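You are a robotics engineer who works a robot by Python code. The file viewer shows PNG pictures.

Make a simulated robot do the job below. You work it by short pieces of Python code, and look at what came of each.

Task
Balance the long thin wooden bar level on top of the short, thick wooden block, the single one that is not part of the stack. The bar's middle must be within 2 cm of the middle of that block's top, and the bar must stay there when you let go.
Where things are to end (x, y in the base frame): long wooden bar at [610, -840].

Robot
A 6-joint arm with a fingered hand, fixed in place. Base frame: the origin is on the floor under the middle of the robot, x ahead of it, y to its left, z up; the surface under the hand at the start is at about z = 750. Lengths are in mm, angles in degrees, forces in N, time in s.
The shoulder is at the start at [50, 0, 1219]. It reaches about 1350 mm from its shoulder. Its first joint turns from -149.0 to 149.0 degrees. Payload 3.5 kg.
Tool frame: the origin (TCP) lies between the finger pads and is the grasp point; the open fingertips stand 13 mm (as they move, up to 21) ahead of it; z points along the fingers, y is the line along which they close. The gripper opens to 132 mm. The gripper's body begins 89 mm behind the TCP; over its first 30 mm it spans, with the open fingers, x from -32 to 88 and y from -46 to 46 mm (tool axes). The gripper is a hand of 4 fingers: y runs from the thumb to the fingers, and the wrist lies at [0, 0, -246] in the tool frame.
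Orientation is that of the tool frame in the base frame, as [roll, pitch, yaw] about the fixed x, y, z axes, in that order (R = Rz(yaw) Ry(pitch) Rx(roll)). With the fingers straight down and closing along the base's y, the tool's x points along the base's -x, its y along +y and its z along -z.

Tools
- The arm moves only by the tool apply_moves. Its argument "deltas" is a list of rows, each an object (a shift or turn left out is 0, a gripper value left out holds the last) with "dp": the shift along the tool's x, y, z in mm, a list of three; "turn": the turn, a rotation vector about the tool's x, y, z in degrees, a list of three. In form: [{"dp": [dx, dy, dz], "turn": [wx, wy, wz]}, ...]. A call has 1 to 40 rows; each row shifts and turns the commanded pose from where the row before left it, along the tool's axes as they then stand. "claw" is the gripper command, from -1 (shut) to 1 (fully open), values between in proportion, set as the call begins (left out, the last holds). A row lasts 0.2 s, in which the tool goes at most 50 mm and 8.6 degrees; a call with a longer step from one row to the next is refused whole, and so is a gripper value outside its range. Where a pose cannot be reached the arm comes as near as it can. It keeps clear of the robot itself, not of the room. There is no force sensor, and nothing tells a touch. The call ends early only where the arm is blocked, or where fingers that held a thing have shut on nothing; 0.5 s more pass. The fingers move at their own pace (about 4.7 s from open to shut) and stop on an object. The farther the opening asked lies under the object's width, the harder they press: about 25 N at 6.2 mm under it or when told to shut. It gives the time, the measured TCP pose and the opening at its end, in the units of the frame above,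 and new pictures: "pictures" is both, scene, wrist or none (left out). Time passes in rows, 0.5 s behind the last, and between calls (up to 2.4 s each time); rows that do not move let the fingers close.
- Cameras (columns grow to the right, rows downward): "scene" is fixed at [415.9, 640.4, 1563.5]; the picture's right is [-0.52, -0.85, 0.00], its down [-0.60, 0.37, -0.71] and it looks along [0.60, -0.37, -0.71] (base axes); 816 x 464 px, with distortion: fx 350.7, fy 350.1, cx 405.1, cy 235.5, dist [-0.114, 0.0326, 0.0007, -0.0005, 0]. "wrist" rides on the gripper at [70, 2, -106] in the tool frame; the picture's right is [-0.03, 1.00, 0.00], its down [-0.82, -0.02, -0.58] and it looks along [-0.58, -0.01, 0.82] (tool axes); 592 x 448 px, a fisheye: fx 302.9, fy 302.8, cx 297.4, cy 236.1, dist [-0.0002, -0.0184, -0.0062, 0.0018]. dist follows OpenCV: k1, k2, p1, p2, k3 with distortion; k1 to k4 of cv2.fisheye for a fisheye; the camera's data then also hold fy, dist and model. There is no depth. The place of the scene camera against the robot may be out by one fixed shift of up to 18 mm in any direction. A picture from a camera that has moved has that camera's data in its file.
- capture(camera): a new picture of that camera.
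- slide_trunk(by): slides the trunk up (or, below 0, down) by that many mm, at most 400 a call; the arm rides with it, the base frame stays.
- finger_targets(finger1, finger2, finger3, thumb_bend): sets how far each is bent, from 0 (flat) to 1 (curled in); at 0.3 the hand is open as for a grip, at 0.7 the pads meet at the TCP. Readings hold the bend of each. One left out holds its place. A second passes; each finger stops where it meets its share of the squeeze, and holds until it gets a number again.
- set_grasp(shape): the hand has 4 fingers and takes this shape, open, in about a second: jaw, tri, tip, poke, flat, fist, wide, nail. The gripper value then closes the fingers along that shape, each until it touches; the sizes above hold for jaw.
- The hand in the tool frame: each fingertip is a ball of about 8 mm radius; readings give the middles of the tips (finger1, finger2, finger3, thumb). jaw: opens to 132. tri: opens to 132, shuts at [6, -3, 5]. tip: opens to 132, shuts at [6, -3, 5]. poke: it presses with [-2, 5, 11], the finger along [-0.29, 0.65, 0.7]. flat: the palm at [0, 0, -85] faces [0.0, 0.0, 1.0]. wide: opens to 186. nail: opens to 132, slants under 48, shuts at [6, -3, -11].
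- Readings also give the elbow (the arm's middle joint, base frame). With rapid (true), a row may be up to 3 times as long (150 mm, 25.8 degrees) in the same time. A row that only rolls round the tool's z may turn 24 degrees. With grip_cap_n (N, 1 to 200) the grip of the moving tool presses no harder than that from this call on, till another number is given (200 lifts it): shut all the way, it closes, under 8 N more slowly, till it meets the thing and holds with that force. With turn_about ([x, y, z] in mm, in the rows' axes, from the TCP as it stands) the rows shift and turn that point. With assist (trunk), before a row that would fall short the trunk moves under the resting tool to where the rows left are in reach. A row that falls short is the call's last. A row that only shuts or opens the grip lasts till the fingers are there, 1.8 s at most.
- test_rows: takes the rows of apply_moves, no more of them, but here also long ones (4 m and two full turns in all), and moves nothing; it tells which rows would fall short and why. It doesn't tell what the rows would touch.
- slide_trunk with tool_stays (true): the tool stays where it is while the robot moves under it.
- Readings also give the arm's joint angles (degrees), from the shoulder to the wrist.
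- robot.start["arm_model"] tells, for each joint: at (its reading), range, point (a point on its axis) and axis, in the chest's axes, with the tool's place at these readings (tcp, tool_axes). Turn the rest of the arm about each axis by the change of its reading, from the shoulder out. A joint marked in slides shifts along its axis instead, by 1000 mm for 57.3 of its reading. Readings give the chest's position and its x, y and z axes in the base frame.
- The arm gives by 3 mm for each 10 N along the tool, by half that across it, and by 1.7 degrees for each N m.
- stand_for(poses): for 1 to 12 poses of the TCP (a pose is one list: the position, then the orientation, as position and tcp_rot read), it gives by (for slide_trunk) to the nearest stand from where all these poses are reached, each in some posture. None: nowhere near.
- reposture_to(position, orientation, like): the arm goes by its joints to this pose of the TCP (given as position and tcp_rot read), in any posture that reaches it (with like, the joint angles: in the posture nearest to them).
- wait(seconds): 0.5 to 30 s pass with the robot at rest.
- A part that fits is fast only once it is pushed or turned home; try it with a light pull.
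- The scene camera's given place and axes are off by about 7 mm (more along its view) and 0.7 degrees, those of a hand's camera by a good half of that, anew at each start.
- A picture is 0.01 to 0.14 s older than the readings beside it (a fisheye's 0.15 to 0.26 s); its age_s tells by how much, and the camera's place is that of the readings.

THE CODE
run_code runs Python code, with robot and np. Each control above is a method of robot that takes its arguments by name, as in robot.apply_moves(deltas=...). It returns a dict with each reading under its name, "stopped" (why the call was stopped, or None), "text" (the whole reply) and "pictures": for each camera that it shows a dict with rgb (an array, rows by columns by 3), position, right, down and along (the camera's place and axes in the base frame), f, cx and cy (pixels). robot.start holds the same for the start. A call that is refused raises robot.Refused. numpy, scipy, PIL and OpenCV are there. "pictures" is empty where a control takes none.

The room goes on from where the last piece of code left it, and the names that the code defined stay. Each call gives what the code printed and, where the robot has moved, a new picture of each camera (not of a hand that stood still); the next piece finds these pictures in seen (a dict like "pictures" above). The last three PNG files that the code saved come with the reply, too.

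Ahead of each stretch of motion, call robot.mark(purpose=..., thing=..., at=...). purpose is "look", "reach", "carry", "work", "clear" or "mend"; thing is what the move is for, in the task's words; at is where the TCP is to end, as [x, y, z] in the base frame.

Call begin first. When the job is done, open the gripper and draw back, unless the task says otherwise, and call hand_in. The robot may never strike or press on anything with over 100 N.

Request:
begin()

```text
The code runs in /workdir/runs/start0.
t: 0.0
position: [963.8, -54.9, 973.8]
tcp_rot: [180.0, 0.0, -180.0]
grip_width: 132.0
shape: jaw
bend: [0.3, 0.3, 0.3, 0.3]
fingertips: [[17.3, 73.6, 5.5], [-17.5, 74.4, 5.6], [-18.0, -73.7, 4.9], [17.3, -74.2, 5.4]]
joint angles: [3.5, 0.0, 11.1, 13.8, 0.0, -90.0, -93.5]
elbow: [865.9, -49.6, 1218.5]
trunk travel left (down, up): [-884.0, 86.0]
chest position: [0.7, -0.4, 1218.8]
chest axes: [[1.0, 0.0, 0.0], [0.0, 1.0, 0.0], [0.0, 0.0, 1.0]]
at 0 s; pictures: scene, wrist
```

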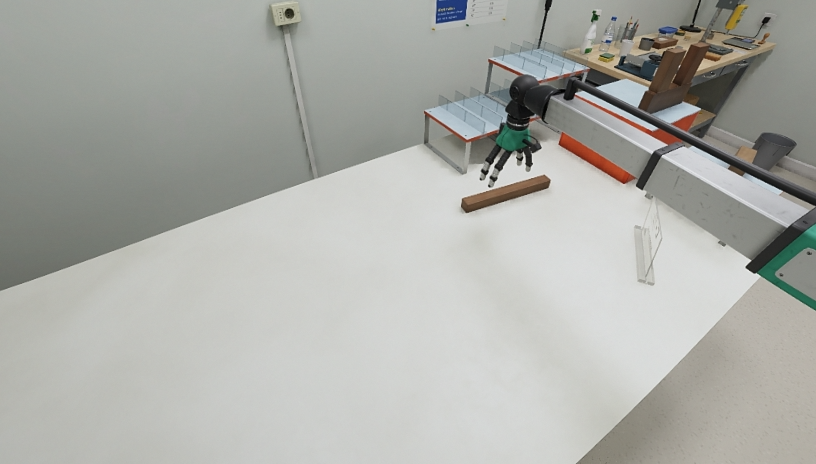

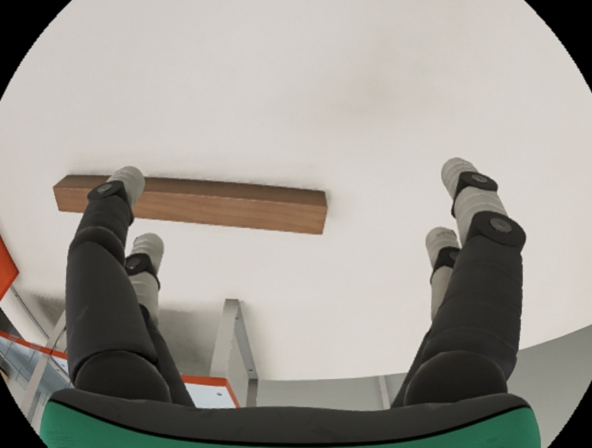

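```python
import cv2, numpy as np
from PIL import Image
s=robot.start
for k,v in s.items():
    if k!='pictures': print(k, v)
for c,p in s['pictures'].items():
    print(c,{k:v for k,v in p.items() if k!='rgb'})
im=s['pictures']['scene']['rgb']
Image.fromarray(im[0:300,400:816]).resize((416*4,300*4),Image.BICUBIC).save('a.png')
Image.fromarray(s['pictures']['wrist']['rgb']).resize((592*2,448*2),Image.BICUBIC).save('b.png')
```

```text
stopped None
text t: 0.0
position: [963.8, -54.9, 973.8]
tcp_rot: [180.0, 0.0, -180.0]
grip_width: 132.0
shape: jaw
bend: [0.3, 0.3, 0.3, 0.3]
fingertips: [[17.3, 73.6, 5.5], [-17.5, 74.4, 5.6], [-18.0, -73.7, 4.9], [17.3, -74.2, 5.4]]
joint angles: [3.5, 0.0, 11.1, 13.8, 0.0, -90.0, -93.5]
elbow: [865.9, -49.6, 1218.5]
trunk travel left (down, up): [-884.0, 86.0]
chest position: [0.7, -0.4, 1218.8]
chest axes: [[1.0, 0.0, 0.0], [0.0, 1.0, 0.0], [0.0, 0.0, 1.0]]
t 0.0
position [963.8, -54.9, 973.8]
tcp_rot [180.0, 0.0, -180.0]
grip_width 132.0
shape jaw
bend [0.3, 0.3, 0.3, 0.3]
fingertips [[17.3, 73.6, 5.5], [-17.5, 74.4, 5.6], [-18.0, -73.7, 4.9], [17.3, -74.2, 5.4]]
joint angles [3.5, 0.0, 11.1, 13.8, 0.0, -90.0, -93.5]
elbow [865.9, -49.6, 1218.5]
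trunk travel left (down, up) [-884.0, 86.0]
chest position [0.7, -0.4, 1218.8]
chest axes [[1.0, 0.0, 0.0], [0.0, 1.0, 0.0], [0.0, 0.0, 1.0]]
arm_model {'at': [3.47, 0.01, 11.14, 13.79, -0.01, -90.0, -93.47], 'range': [[-147.0, 147.0], [0.0, 0.0], [0.0, 18.0], [0.0, 18.0], [-164.0, 164.0], [-115.0, 115.0], [-172.0, 172.0]], 'point': [[50.0, 0.0, -110.0], [50.0, 0.0, 0.0], [603.5, -33.6, 0.0], [863.8, -49.4, 0.0], [863.8, -49.4, 0.0], [963.6, -55.5, 0.0], [963.6, -55.5, -65.0]], 'axis': [[0.0, 0.0, -1.0], [0.0, 0.0, 0.0], [0.9982, -0.0606, 0.0], [0.9982, -0.0606, 0.0], [0.9982, -0.0606, 0.0], [-0.0606, -0.9982, 0.0001], [0.0, -0.0001, -1.0]], 'slides': [False, False, True, True, False, False, False], 'tcp': [963.6, -55.5, -246.3], 'tool_axes': [[-1.0, 0.0, 0.0], [0.0, 1.0, -0.0001], [0.0, -0.0001, -1.0]]}
scene {'position': array([ 415.9,  640.4, 1563.5]), 'right': array([-0.5205, -0.8539,  0.    ]), 'down': array([-0.6029,  0.3675, -0.7081]), 'along': array([ 0.6047, -0.3686, -0.7061]), 'f': 350.7, 'cx': 405.1, 'cy': 235.5, 'fy': 350.1, 'dist': array([-0.114 ,  0.0326,  0.0007, -0.0005,  0.    ]), 'model': 'radial', 'age_s': 0.026}
wrist {'position': array([ 893.2,  -54.7, 1078.2]), 'right': array([ 2.650e-02,  9.997e-01, -5.000e-04]), 'down': array([ 0.8157, -0.0213,  0.5781]), 'along': array([ 0.5779, -0.0157, -0.816 ]), 'f': 302.9, 'cx': 297.4, 'cy': 236.1, 'fy': 302.8, 'dist': array([-0.0002, -0.0184, -0.0062,  0.0018]), 'model': 'fisheye', 'age_s': 0.204}
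at 0 s; pictures: a.png, b.png
```

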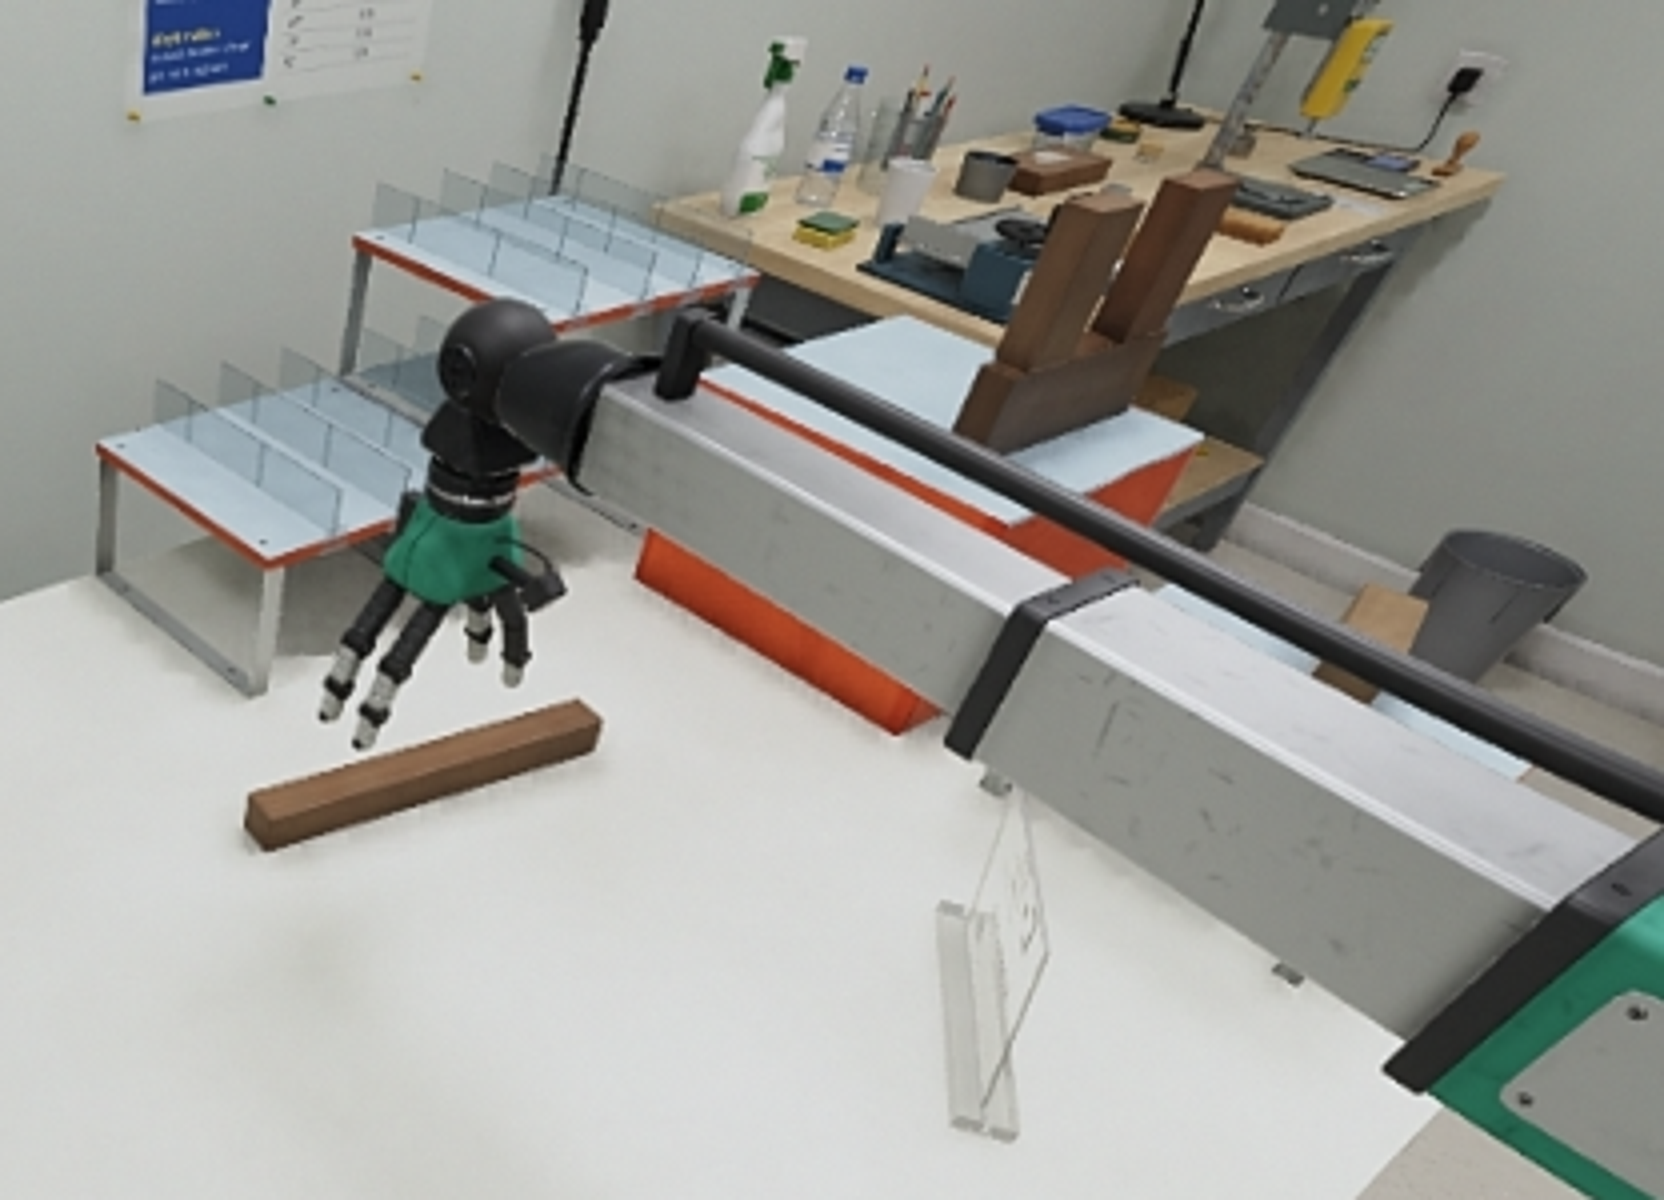

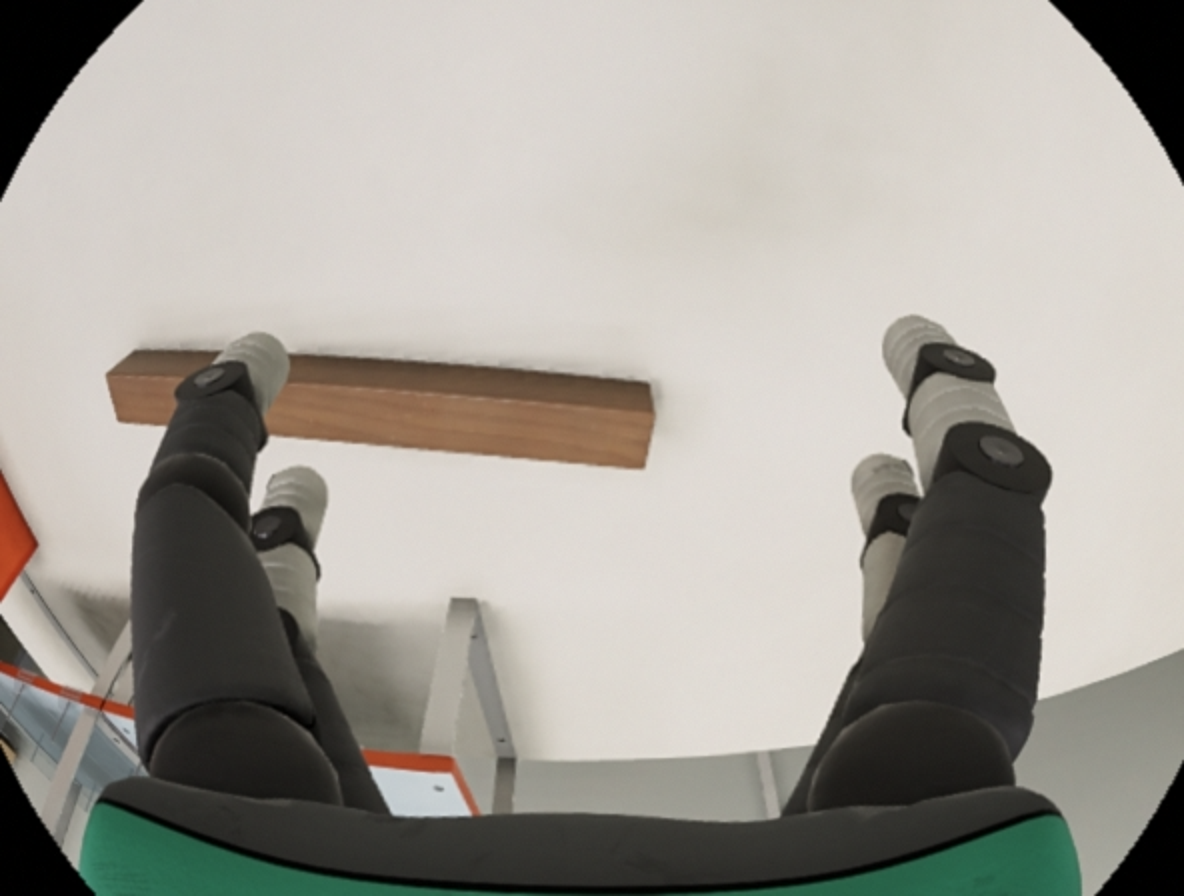

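```python
from scipy.spatial.transform import Rotation as Rot
from scipy.optimize import least_squares
def K(p): return np.array([[p['f'],0,p['cx']],[0,p['fy'],p['cy']],[0,0,1.]])
def RC(p): return np.array([p['right'],p['down'],p['along']])
def ray(p,u,v):
    pt=np.array([[[u,v]]],float)
    if p['model']=='fisheye':
        x=(u-p['cx'])/p['f'];y=(v-p['cy'])/p['fy'];td=np.hypot(x,y);k=p['dist'];t=td
        for _ in range(50): t=td/(1+k[0]*t**2+k[1]*t**4+k[2]*t**6+k[3]*t**8)
        d=np.array([np.sin(t)*x/td,np.sin(t)*y/td,np.cos(t)])
    else:
        n=cv2.undistortPointsIter(pt,K(p),np.array(p['dist']),None,None,(3,100,1e-9))[0,0]
        d=np.array([n[0],n[1],1.])
    d=RC(p).T@d
    return d/np.linalg.norm(d)
def onz(p,u,v,z):
    d=ray(p,u,v);o=np.array(p['position']);return o+d*(z-o[2])/d[2]
def proj(p,X):
    X=np.atleast_2d(np.array(X,float));c=(X-np.array(p['position']))@RC(p).T
    if p['model']=='fisheye':
        r=np.hypot(c[:,0],c[:,1]);t=np.arctan2(r,c[:,2]);k=p['dist']
        td=t*(1+k[0]*t**2+k[1]*t**4+k[2]*t**6+k[3]*t**8)
        return np.c_[p['cx']+p['f']*td*c[:,0]/r,p['cy']+p['fy']*td*c[:,1]/r]
    return cv2.projectPoints(c,np.zeros(3),np.zeros(3),K(p),np.array(p['dist']))[0][:,0]
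def tri(obs):
    A=np.zeros((3,3));b=np.zeros(3)
    for p,u,v in obs:
        d=ray(p,u,v);M=np.eye(3)-np.outer(d,d);A+=M;b+=M@np.array(p['position'])
    X=np.linalg.solve(A,b)
    return X,[np.round(proj(p,X)[0]-[u,v],1) for p,u,v in obs]
def crop(p,x0,y0,x1,y1,k,name,pts=None,lines=None,grid=10):
    im=cv2.resize(np.ascontiguousarray(p['rgb'][y0:y1,x0:x1]),None,fx=k,fy=k,interpolation=cv2.INTER_CUBIC)
    f=lambda u,v:(int(round((u-x0+.5)*k-.5)),int(round((v-y0+.5)*k-.5)))
    if grid:
        for u in range((x0//grid+1)*grid,x1,grid):
            a=f(u,y0)[0];cv2.line(im,(a,0),(a,8),(255,0,0),1);cv2.putText(im,str(u),(a-12,20),0,.38,(255,0,0),1)
        for v in range((y0//grid+1)*grid,y1,grid):
            a=f(x0,v)[1];cv2.line(im,(0,a),(8,a),(255,0,0),1);cv2.putText(im,str(v),(10,a+4),0,.38,(255,0,0),1)
    if pts is not None:
        for u,v in pts: cv2.circle(im,f(u,v),3,(0,255,0),-1)
    if lines is not None:
        for A,B in lines:
            q=proj(p,np.linspace(A,B,12))
            for a,b in zip(q[:-1],q[1:]): cv2.line(im,f(*a),f(*b),(0,255,0),1)
    Image.fromarray(im).save(name)
np.set_printoptions(precision=1,suppress=True)
S0=s['pictures']['scene'];W0=s['pictures']['wrist']
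crop(S0,450,160,560,225,12,'a.png')
crop(S0,670,115,800,205,10,'b.png',pts=proj(S0,[[610,-840,z] for z in (750,800,850,900,950)]))
crop(W0,40,160,340,250,5,'c.png',grid=20)
print(proj(S0,[[610,-840,z] for z in (750,800,850,900,950)]))
```

```text
[[709.3 213.5]
 [717.2 203.5]
 [725.4 192.9]
 [734.2 181.7]
 [743.5 169.9]]
at 0 s; pictures: a.png, b.png, c.png
```

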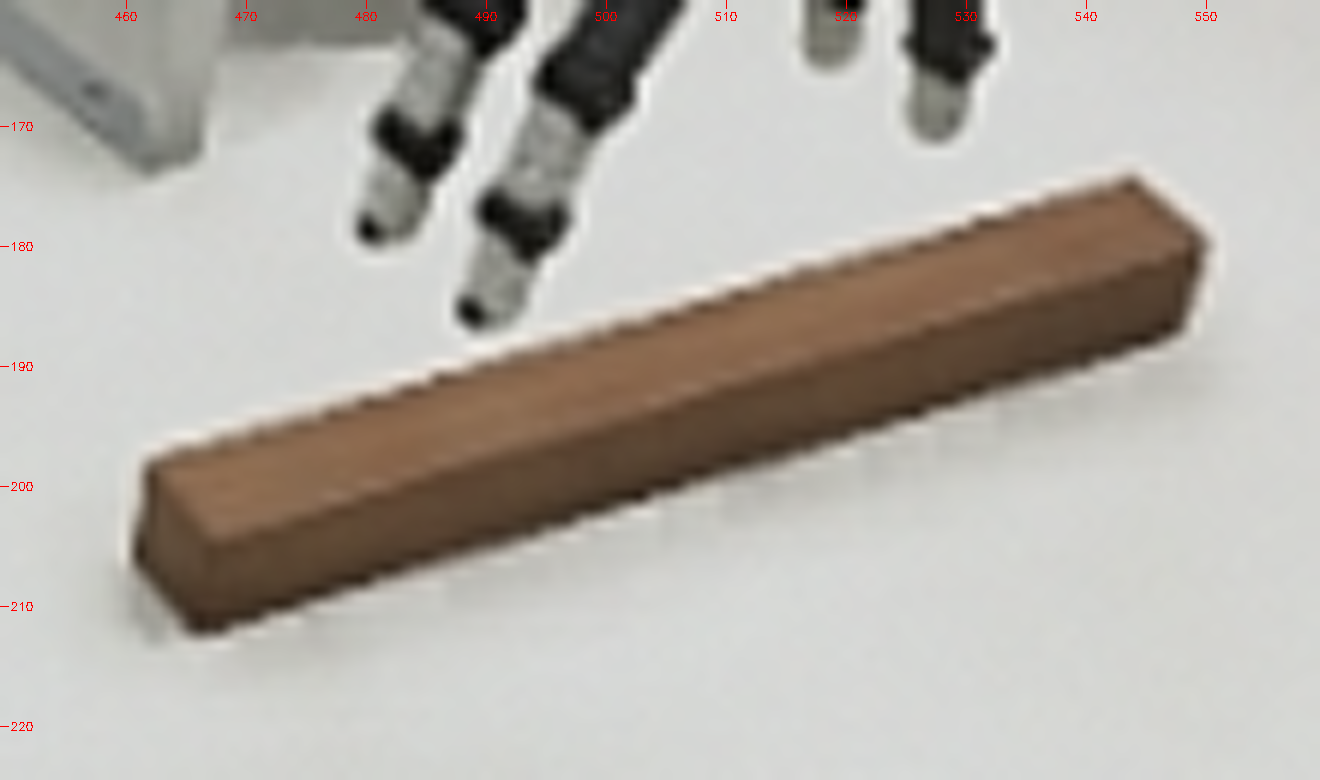

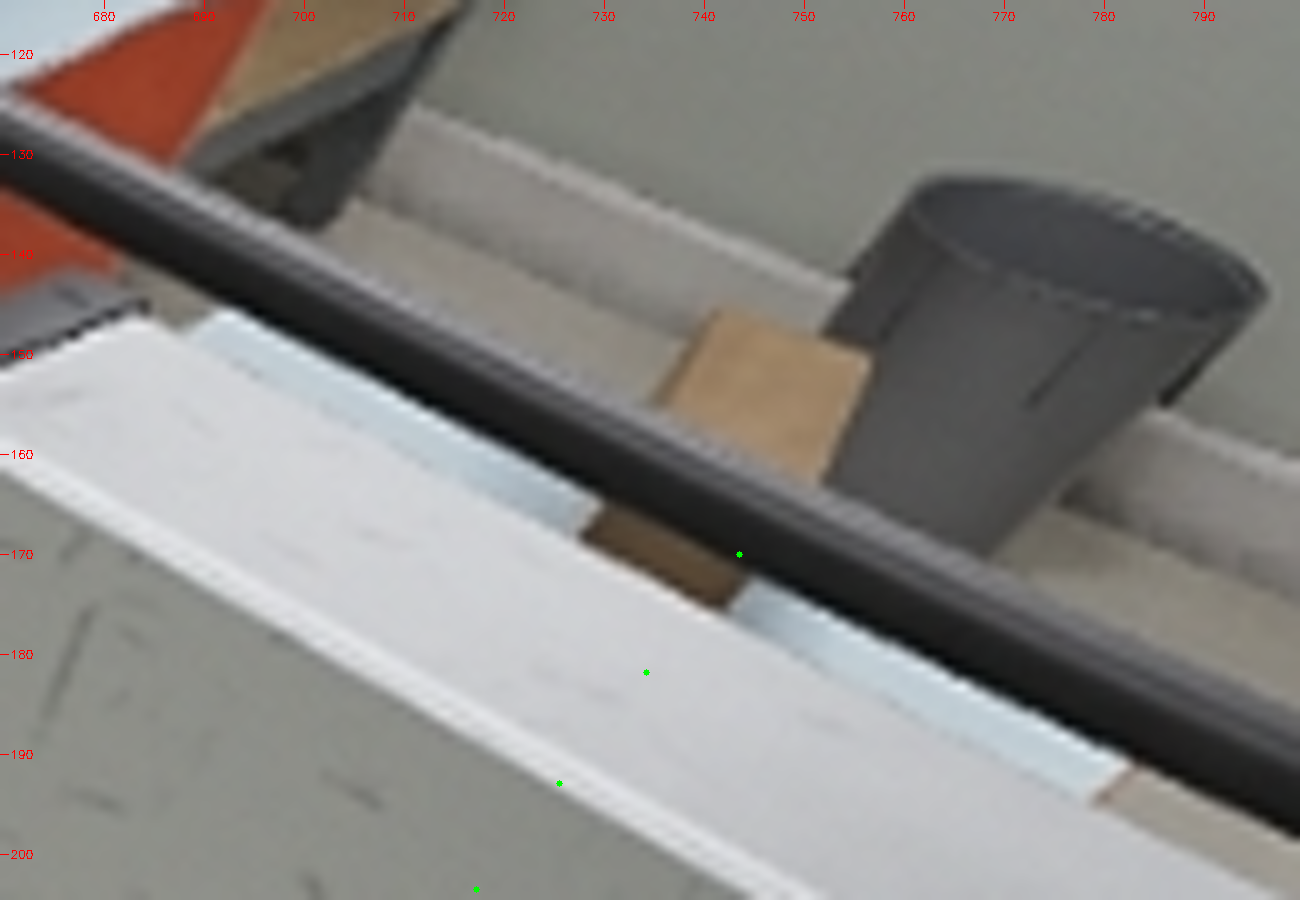

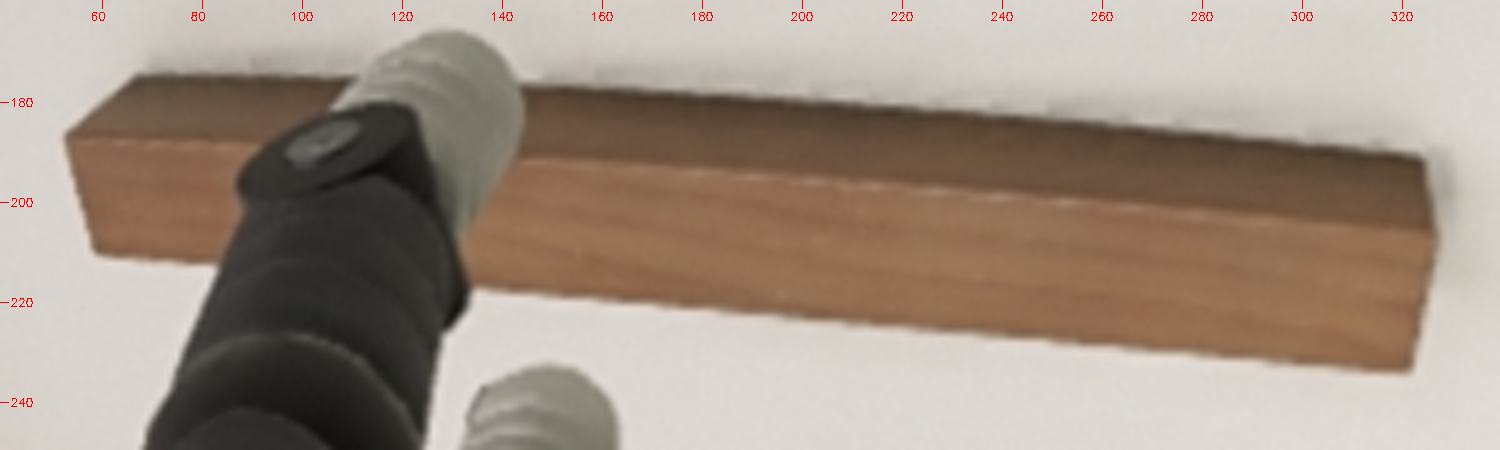

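```python
sc={'tnL':(467.7,204.7),'tfL':(461.7,198.2),'tnR':(550.2,179.8),'tfR':(544,174),'bnL':(466.3,212.7),'bnR':(548,187)}
wr={'tnL':(326.8,206),'tfL':(321.7,234),'tnR':(52.7,187),'tfR':(58.3,210),'bnL':(324.3,191),'bnR':(67,174.6)}
for k in sc:
    X,e=tri([(S0,*sc[k]),(W0,*wr[k])]);print(k,X,e, onz(W0,*wr[k],785 if k[0]=='t' else 750),onz(S0,*sc[k],785 if k[0]=='t' else 750))
# fingertips in scene
def pose(r): return np.array(r['position']),Rot.from_euler('xyz',r['tcp_rot'],degrees=True).as_matrix()
P,R=pose(s)
tips=P+np.array(s['fingertips'])@R.T
print(proj(S0,tips),proj(W0,tips))
for z in (950,975,1000,1025):
    print(z,[onz(S0,u,v,z) for u,v in [(741.5,145.3),(757,150.3),(751.5,163)]])
print('riser bottom',[onz(S0,400+u/4,v/4,750) for u,v in [(637,578),(897,735),(940,715)]])
for z in (900,925,950,1000):
    print('riser top',z,[onz(S0,400+u/4,v/4,z) for u,v in [(700,378),(1012,523),(1203,437),(905,316)]])
print('sign',[onz(S0,400+u/4,v/4,750) for u,v in [(940,910),(950,1130),(1018,1140)]])
print('shelf',[onz(S0,400+u/4,v/4,750) for u,v in [(97,578),(255,695),(640,530)]])
```

```text
tnL [1074.1  -22.3  791.2] [array([3. , 3.4]), array([ 3.9, 13.2])] [1060.6  -26.5  785. ] [1099.   -30.2  785. ]
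tfL [1115.8  -28.   787. ] [array([2.6, 3.6]), array([ 2.7, 12.5])] [1098.6  -31.5  785. ] [1138.3  -34.5  785. ]
tnR [ 968.7 -269.2  888. ] [array([ 1. , -0.7]), array([ 3.8, -0.6])] [1009.4 -394.2  785. ] [1051.8 -400.9  785. ]
tfR [ 976.4 -236.3  918.7] [array([ 1.3, -0.8]), array([ 5.3, -0.6])] [1046.2 -400.9  785. ] [1091.4 -409.3  785. ]
bnL [1072.9  -21.8  756.6] [array([3.2, 3.2]), array([ 4.2, 12.2])] [1059.5  -26.6  750. ] [1097.6  -28.3  750. ]
bnR [ 974.3 -282.9  849.1] [array([ 1.5, -0.7]), array([4.7, 0.2])] [1007.8 -391.7  750. ] [1051.6 -402.2  750. ]
[[496.2 190.2]
 [487.8 183.9]
 [524.4 168.9]
 [533.  174.8]] [[465.3 187.6]
 [449.1 249.4]
 [156.1 257.2]
 [135.  195.1]]
950 [array([  691.2, -1030.9,   950. ]), array([  642.3, -1044.9,   950. ]), array([ 614.4, -919.7,  950. ])]
975 [array([ 680. , -962.8,  975. ]), array([ 633.1, -976.2,  975. ]), array([ 606.3, -856.1,  975. ])]
1000 [array([ 668.7, -894.7, 1000. ]), array([ 623.9, -907.5, 1000. ]), array([ 598.2, -792.6, 1000. ])]
1025 [array([ 657.5, -826.6, 1025. ]), array([ 614.7, -838.8, 1025. ]), array([ 590.1, -729. , 1025. ])]
riser bottom [array([1251.8, -705.7,  750. ]), array([ 903.4, -703.8,  750. ]), array([ 900.4, -779.6,  750. ])]
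riser top 900 [array([1384.9, -917.8,  900. ]), array([ 975.7, -923.8,  900. ]), array([  980.5, -1377.2,   900. ]), array([ 1394.4, -1381.1,   900. ])]
riser top 925 [array([1348.4, -859.1,  925. ]), array([ 954.6, -864.9,  925. ]), array([  959.3, -1301.2,   925. ]), array([ 1357.6, -1305. ,   925. ])]
riser top 950 [array([1311.9, -800.4,  950. ]), array([ 933.5, -805.9,  950. ]), array([  938. , -1225.2,   950. ]), array([ 1320.7, -1228.8,   950. ])]
riser top 1000 [array([1238.9, -683. , 1000. ]), array([ 891.3, -688.1, 1000. ]), array([  895.4, -1073.1,  1000. ]), array([ 1246.9, -1076.5,  1000. ])]
sign [array([ 724.1, -499.7,  750. ]), array([ 573.9, -280.8,  750. ]), array([ 538.3, -319.1,  750. ])]
shelf [array([1563.3, -159.9,  750. ]), array([1290.9, -169.6,  750. ]), array([1328.5, -802.4,  750. ])]
at 0 s; pictures: none, as the robot has not moved
```

```python
crop(S0,470,130,550,200,14,'a.png',pts=proj(S0,tips))
crop(W0,80,150,200,290,7,'b.png',pts=proj(W0,tips))
crop(W0,400,140,520,280,7,'c.png',pts=proj(W0,tips))
```

```text
at 0 s; pictures: a.png, b.png, c.png
```

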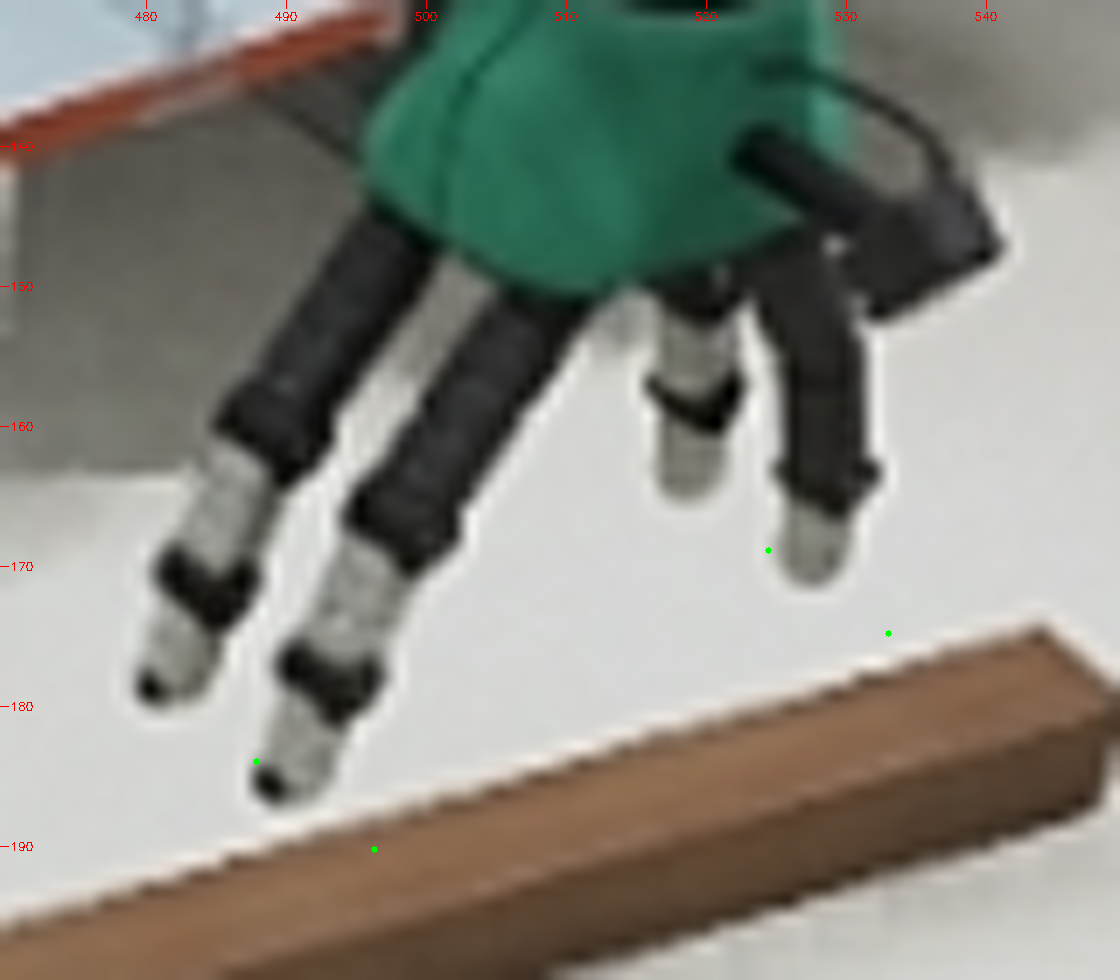

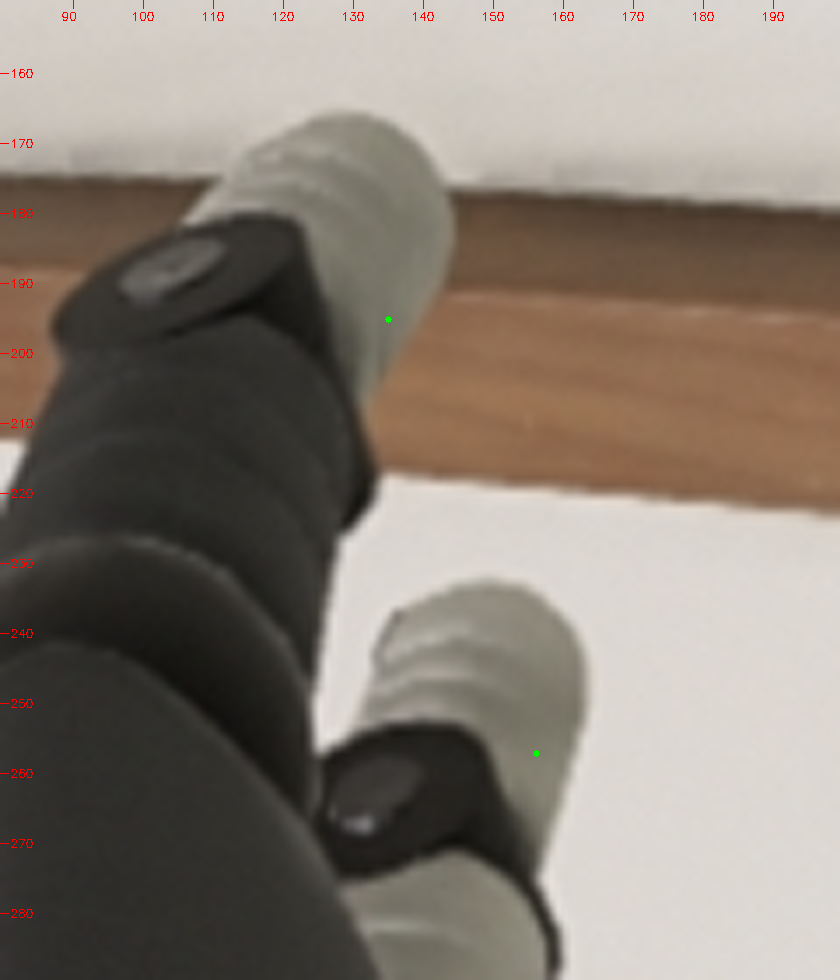

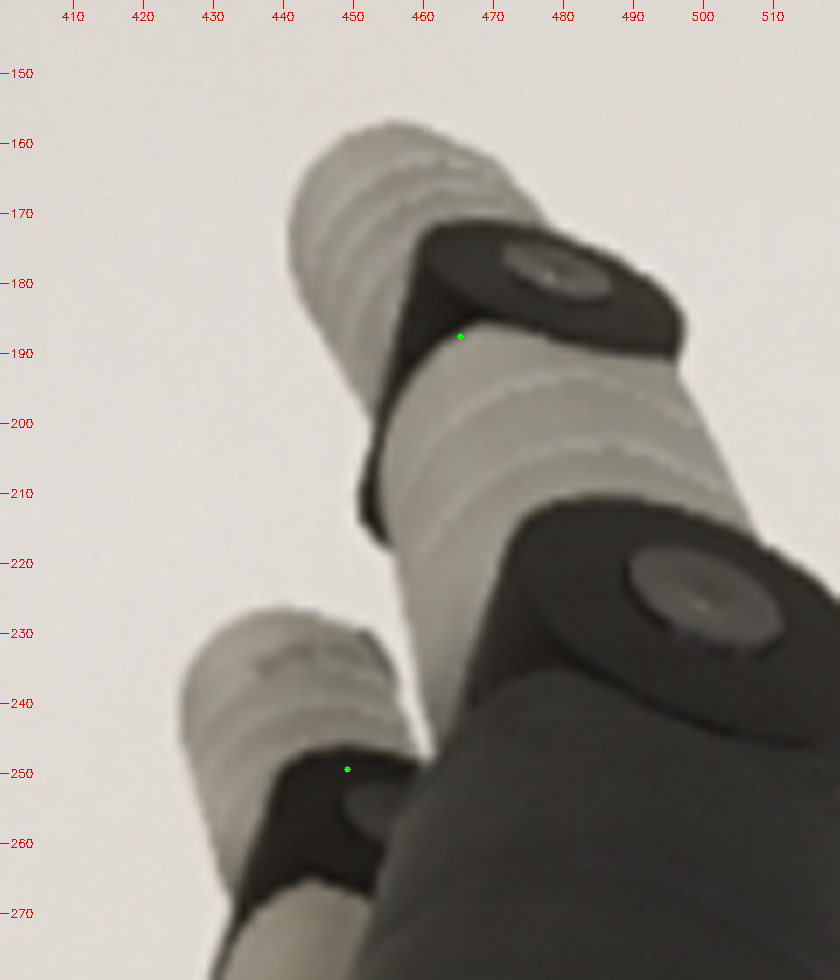

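```python
P0,R0=pose(s)
# nominal wrist mount in tool frame
Wm_p=R0.T@(W0['position']-P0); Wm_R=RC(W0)@R0
print(Wm_p,np.round(Wm_R,3).tolist())
def corr(p,d):
    q=dict(p);Rc=RC(p)
    q['position']=np.array(p['position'])+Rc.T@d[:3]
    Rn=Rot.from_rotvec(d[3:6],degrees=True).as_matrix()@Rc
    q['right'],q['down'],q['along']=Rn
    return q
def box(c,yaw,L,W,z0,H,sx,sy,sz):
    a=np.radians(yaw);e=np.array([np.cos(a),np.sin(a)]);n=np.array([-np.sin(a),np.cos(a)])
    return np.r_[np.array(c)+sx*L/2*e+sy*W/2*n,z0+sz*H]
key={'tnL':(1,1,1),'tfL':(1,-1,1),'tnR':(-1,1,1),'tfR':(-1,-1,1),'bnL':(1,1,0),'bnR':(-1,1,0),'bfL':(1,-1,0),'bfR':(-1,-1,0)}
tipsT=np.array([[18,74,5],[-18,74,5],[-18,-74,5],[18,-74,5.]])
tipS=np.array([(490.7,184.3),(482.2,177.5),(518.7,162.8),(527.4,169)])
tipW=np.array([(457.3,173.7),(440,241),(148.7,247.3),(128.3,182.5)])
def res(x):
    S=corr(S0,x[:6]);W=corr(W0,x[6:12]);b=x[12:]
    r=[x[:3]/12,x[3:6]/.5,x[6:9]/3,x[9:12]/.3,[(b[5]-750)/4]]
    T=P0+tipsT@R0.T
    r+=[(proj(S,T)-tipS).ravel()/.5,(proj(W,T)-tipW).ravel()/1.2]
    for k in sc:
        X=box(b[:2],b[2],b[3],b[4],b[5],b[6],*key[k])
        r+=[(proj(S,X)[0]-sc[k])/.5,(proj(W,X)[0]-wr[k])/.6]
    return np.concatenate(r)
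o=least_squares(res,np.r_[np.zeros(12),1060,-210,82,370,38,750,35])
x0=o.x;print(x0[:6],x0[6:12],x0[12:]);print(o.fun);print(np.sqrt(np.diag(np.linalg.inv(o.jac.T@o.jac))))
S=corr(S0,x0[:6])
for z in (950,975,1000,1025):
    print(z,[onz(S,u,v,z) for u,v in [(741.5,145.3),(757,150.3),(751.5,163)]])
print('riser bottom',[onz(S,400+u/4,v/4,750) for u,v in [(637,578),(897,735),(940,715)]])
for z in (975,1000):
    print('riser top',z,[onz(S,400+u/4,v/4,z) for u,v in [(700,378),(1012,523),(1203,437),(905,316)]])
    print('stack base',[onz(S,400+u/4,v/4,z) for u,v in [(955,433),(992,457),(1135,403)]])
print('sign',[onz(S,400+u/4,v/4,750) for u,v in [(940,910),(950,1130),(1018,1140)]])
print('shelf',[onz(S,400+u/4,v/4,750) for u,v in [(97,578),(255,695),(640,530)]])
```

```text
[  70.6    0.2 -104.4] [[-0.027, 1.0, 0.001], [-0.816, -0.021, -0.578], [-0.578, -0.016, 0.816]]
[ 5.5  9.5 -5.9  0.4 -0.4 -0.4] [ 3.9  5.3 -0.6  0.  -0.2  0. ] [1057.1 -207.    82.   369.1   37.7  752.7   37.3]
[ 0.5  0.8 -0.5  0.8 -0.9 -0.8  1.3  1.8 -0.2  0.1 -0.6  0.1  0.7  0.
 -0.3  0.2  0.4  0.   0.4 -0.2 -0.4  0.1  0.9  0.6 -0.5 -0.1 -0.7 -0.2
  0.5 -0.4 -0.2  0.2  0.2  0.3 -0.1 -0.2 -0.4  0.7 -0.6 -0.5 -0.4  0.1
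  0.2  0.8  0.3 -0.3  0.1 -0.  -0.  -0.3  0.7 -0.1  0.3]
[4.7 4.9 8.3 0.3 0.3 0.2 0.8 0.6 0.6 0.2 0.2 0.2 1.6 1.9 0.2 3.1 0.8 2.5
 1. ]
950 [array([  653.8, -1005.2,   950. ]), array([  605.7, -1019.1,   950. ]), array([ 579.6, -896.9,  950. ])]
975 [array([ 643.6, -937.8,  975. ]), array([ 597.4, -951.1,  975. ]), array([ 572.4, -834. ,  975. ])]
1000 [array([ 633.4, -870.4, 1000. ]), array([ 589.2, -883.2, 1000. ]), array([ 565.2, -771. , 1000. ])]
1025 [array([ 623.1, -803. , 1025. ]), array([ 580.9, -815.2, 1025. ]), array([ 558. , -708.1, 1025. ])]
riser bottom [array([1208.8, -691.3,  750. ]), array([ 866.6, -689.3,  750. ]), array([ 862.8, -763.7,  750. ])]
riser top 975 [array([1228. , -719.6,  975. ]), array([ 874.1, -726.1,  975. ]), array([  873.2, -1117.8,   975. ]), array([ 1230.2, -1118.3,   975. ])]
stack base [array([1011.9, -859.7,  975. ]), array([ 961.2, -843.3,  975. ]), array([  955.7, -1135.5,   975. ])]
riser top 1000 [array([1192.9, -661.6, 1000. ]), array([ 854. , -667.7, 1000. ]), array([  853.1, -1042.7,  1000. ]), array([ 1194.9, -1043.2,  1000. ])]
stack base [array([ 986. , -795.7, 1000. ]), array([ 937.4, -780. , 1000. ]), array([  932.2, -1059.7,  1000. ])]
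sign [array([ 692.2, -488.1,  750. ]), array([ 546.1, -271.6,  750. ]), array([ 510.3, -309.3,  750. ])]
shelf [array([1521.2, -156.5,  750. ]), array([1254.3, -164.8,  750. ]), array([1282.5, -786.1,  750. ])]
at 0 s; pictures: none, as the robot has not moved
```

```python
def Rdown(h):
    a=np.radians(h);x=np.array([np.cos(a),np.sin(a),0]);z=np.array([0,0,-1.]);return np.c_[x,np.cross(z,x),z]
def rows_from(P,R,poses):
    out=[]
    for p,r in poses:
        out.append({'dp':(R.T@(p-P)).tolist(),'turn':Rot.from_matrix(R.T@r).as_rotvec(degrees=True).tolist()});P,R=p,r
    return out
def ease(n):
    v=np.minimum(np.minimum(np.arange(n)+1,n-np.arange(n)),3.);return np.cumsum(v)/v.sum()
def line(P,h0,Q,h1,n):
    return [(np.array(P)+t*(np.array(Q)-np.array(P)),Rdown(h0+t*(h1-h0))) for t in ease(n)]
rw=rows_from(P0,R0,line(P0,180,[1057,-207,850],82,14))
print(robot.test_rows(deltas=rw)['text'])
rw=rows_from(P0,R0,line(P0,180,[1057,-207,P0[2]],82,14))
print(robot.test_rows(deltas=rw)['text'])
eul=lambda h:Rot.from_matrix(Rdown(h)).as_euler('xyz',degrees=True).tolist()
print(robot.stand_for(poses=[[1057,-207,779]+eul(82)])['text'])
print(robot.stand_for(poses=[[610,-840,1020]+eul(102)])['text'])
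print(robot.stand_for(poses=[[610,-840,1058]+eul(102)])['text'])
def height(S,xy,uv):
    zs=np.arange(700,1500,1.);q=proj(S,np.c_[np.tile(xy,(len(zs),1)),zs]);e=np.linalg.norm(q-uv,axis=1);return zs[e.argmin()],e.min()
print('sign',height(S,[528,-290],(400+1050/4,955/4)))
print('stack',height(S,[950,-850],(400+1110/4,212/4)),height(S,[945,-1080],(400+1238/4,180/4)))
```

```text
would fall short: row 1, 2, 3, 4, 5, 6, 7, 8, 9, 10, 11, 12, 13, 14 (row 1: the arm can't take that pose from this posture; short by 5.0 mm and 2.0 degrees; no clear posture reaches the last pose from here; with assist the robot looks for a place from which the rows are in reach)
fingertips at the last pose, as now bent (base frame): [[1133.0, -200.0, 844.0], [1128.0, -236.0, 844.0], [981.0, -215.0, 844.0], [986.0, -180.0, 844.0]]
every row is in reach
fingertips at the last pose, as now bent (base frame): [[1133.0, -200.0, 968.0], [1128.0, -236.0, 968.0], [981.0, -215.0, 968.0], [986.0, -180.0, 968.0]]
by: None
by: None
by: None
sign (np.float64(910.0), np.float64(14.795113813617641))
stack (np.float64(1207.0), np.float64(3.8160495345360186)) (np.float64(1209.0), np.float64(2.5207951189955136))
at 0 s; pictures: scene, wrist
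```

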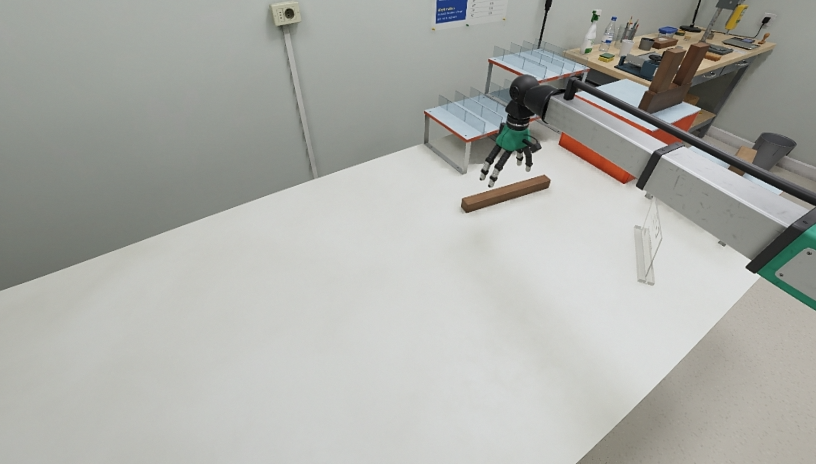

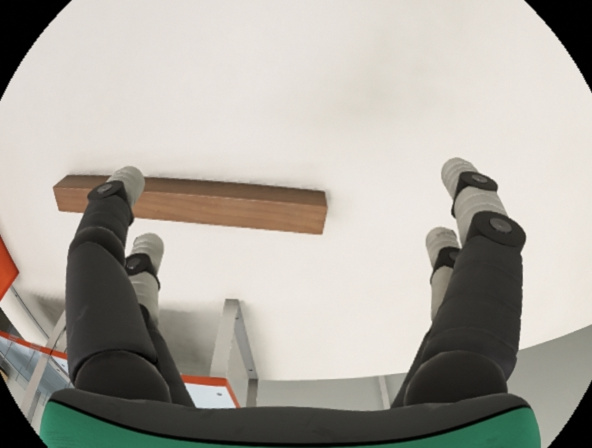

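```python
robot.mark(purpose="reach",thing="long wooden bar",at=[1057,-207,779])
rw=rows_from(P0,R0,line(P0,180,[1057,-207,P0[2]],82,14))
r1=robot.apply_moves(deltas=rw,claw=0.2,pictures='both')
print(r1['text'])
S1,W1=r1['pictures']['scene'],r1['pictures']['wrist']
def edges(c,yaw,L,W,z0,H):
    import itertools
    V=list(itertools.product((-1,1),(-1,1),(0,1)));E=[]
    for a,b in itertools.combinations(V,2):
        if sum(i!=j for i,j in zip(a,b))==1:E.append((box(c,yaw,L,W,z0,H,*a),box(c,yaw,L,W,z0,H,*b)))
    return E
b=x0[12:]
crop(corr(W1,x0[6:12]),0,0,592,448,2,'a.png',lines=edges(b[:2],*b[2:]),grid=50)
crop(S1,520,20,816,300,5,'b.png',grid=20)
```

```text
t: 3.2
position: [1056.6, -208.0, 971.8]
tcp_rot: [-179.9, -0.2, 81.6]
grip_width: 80.1
shape: jaw
bend: [0.46, 0.46, 0.46, 0.47]
fingertips: [[17.0, 46.0, 6.0], [-17.5, 47.6, 6.4], [-18.5, -47.6, 6.6], [18.5, -48.1, 6.4]]
joint angles: [11.7, 0.0, 14.5, 17.0, 0.2, -90.1, -3.4]
elbow: [959.6, -187.3, 1220.9]
joints allow a turn about the tool's z of: [170.0, -160.0]
trunk travel left (down, up): [-884.0, 86.0]
chest position: [0.7, -0.4, 1218.8]
chest axes: [[1.0, 0.0, 0.0], [0.0, 1.0, 0.0], [0.0, 0.0, 1.0]]
at 3 s; pictures: scene, wrist, a.png, b.png
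```

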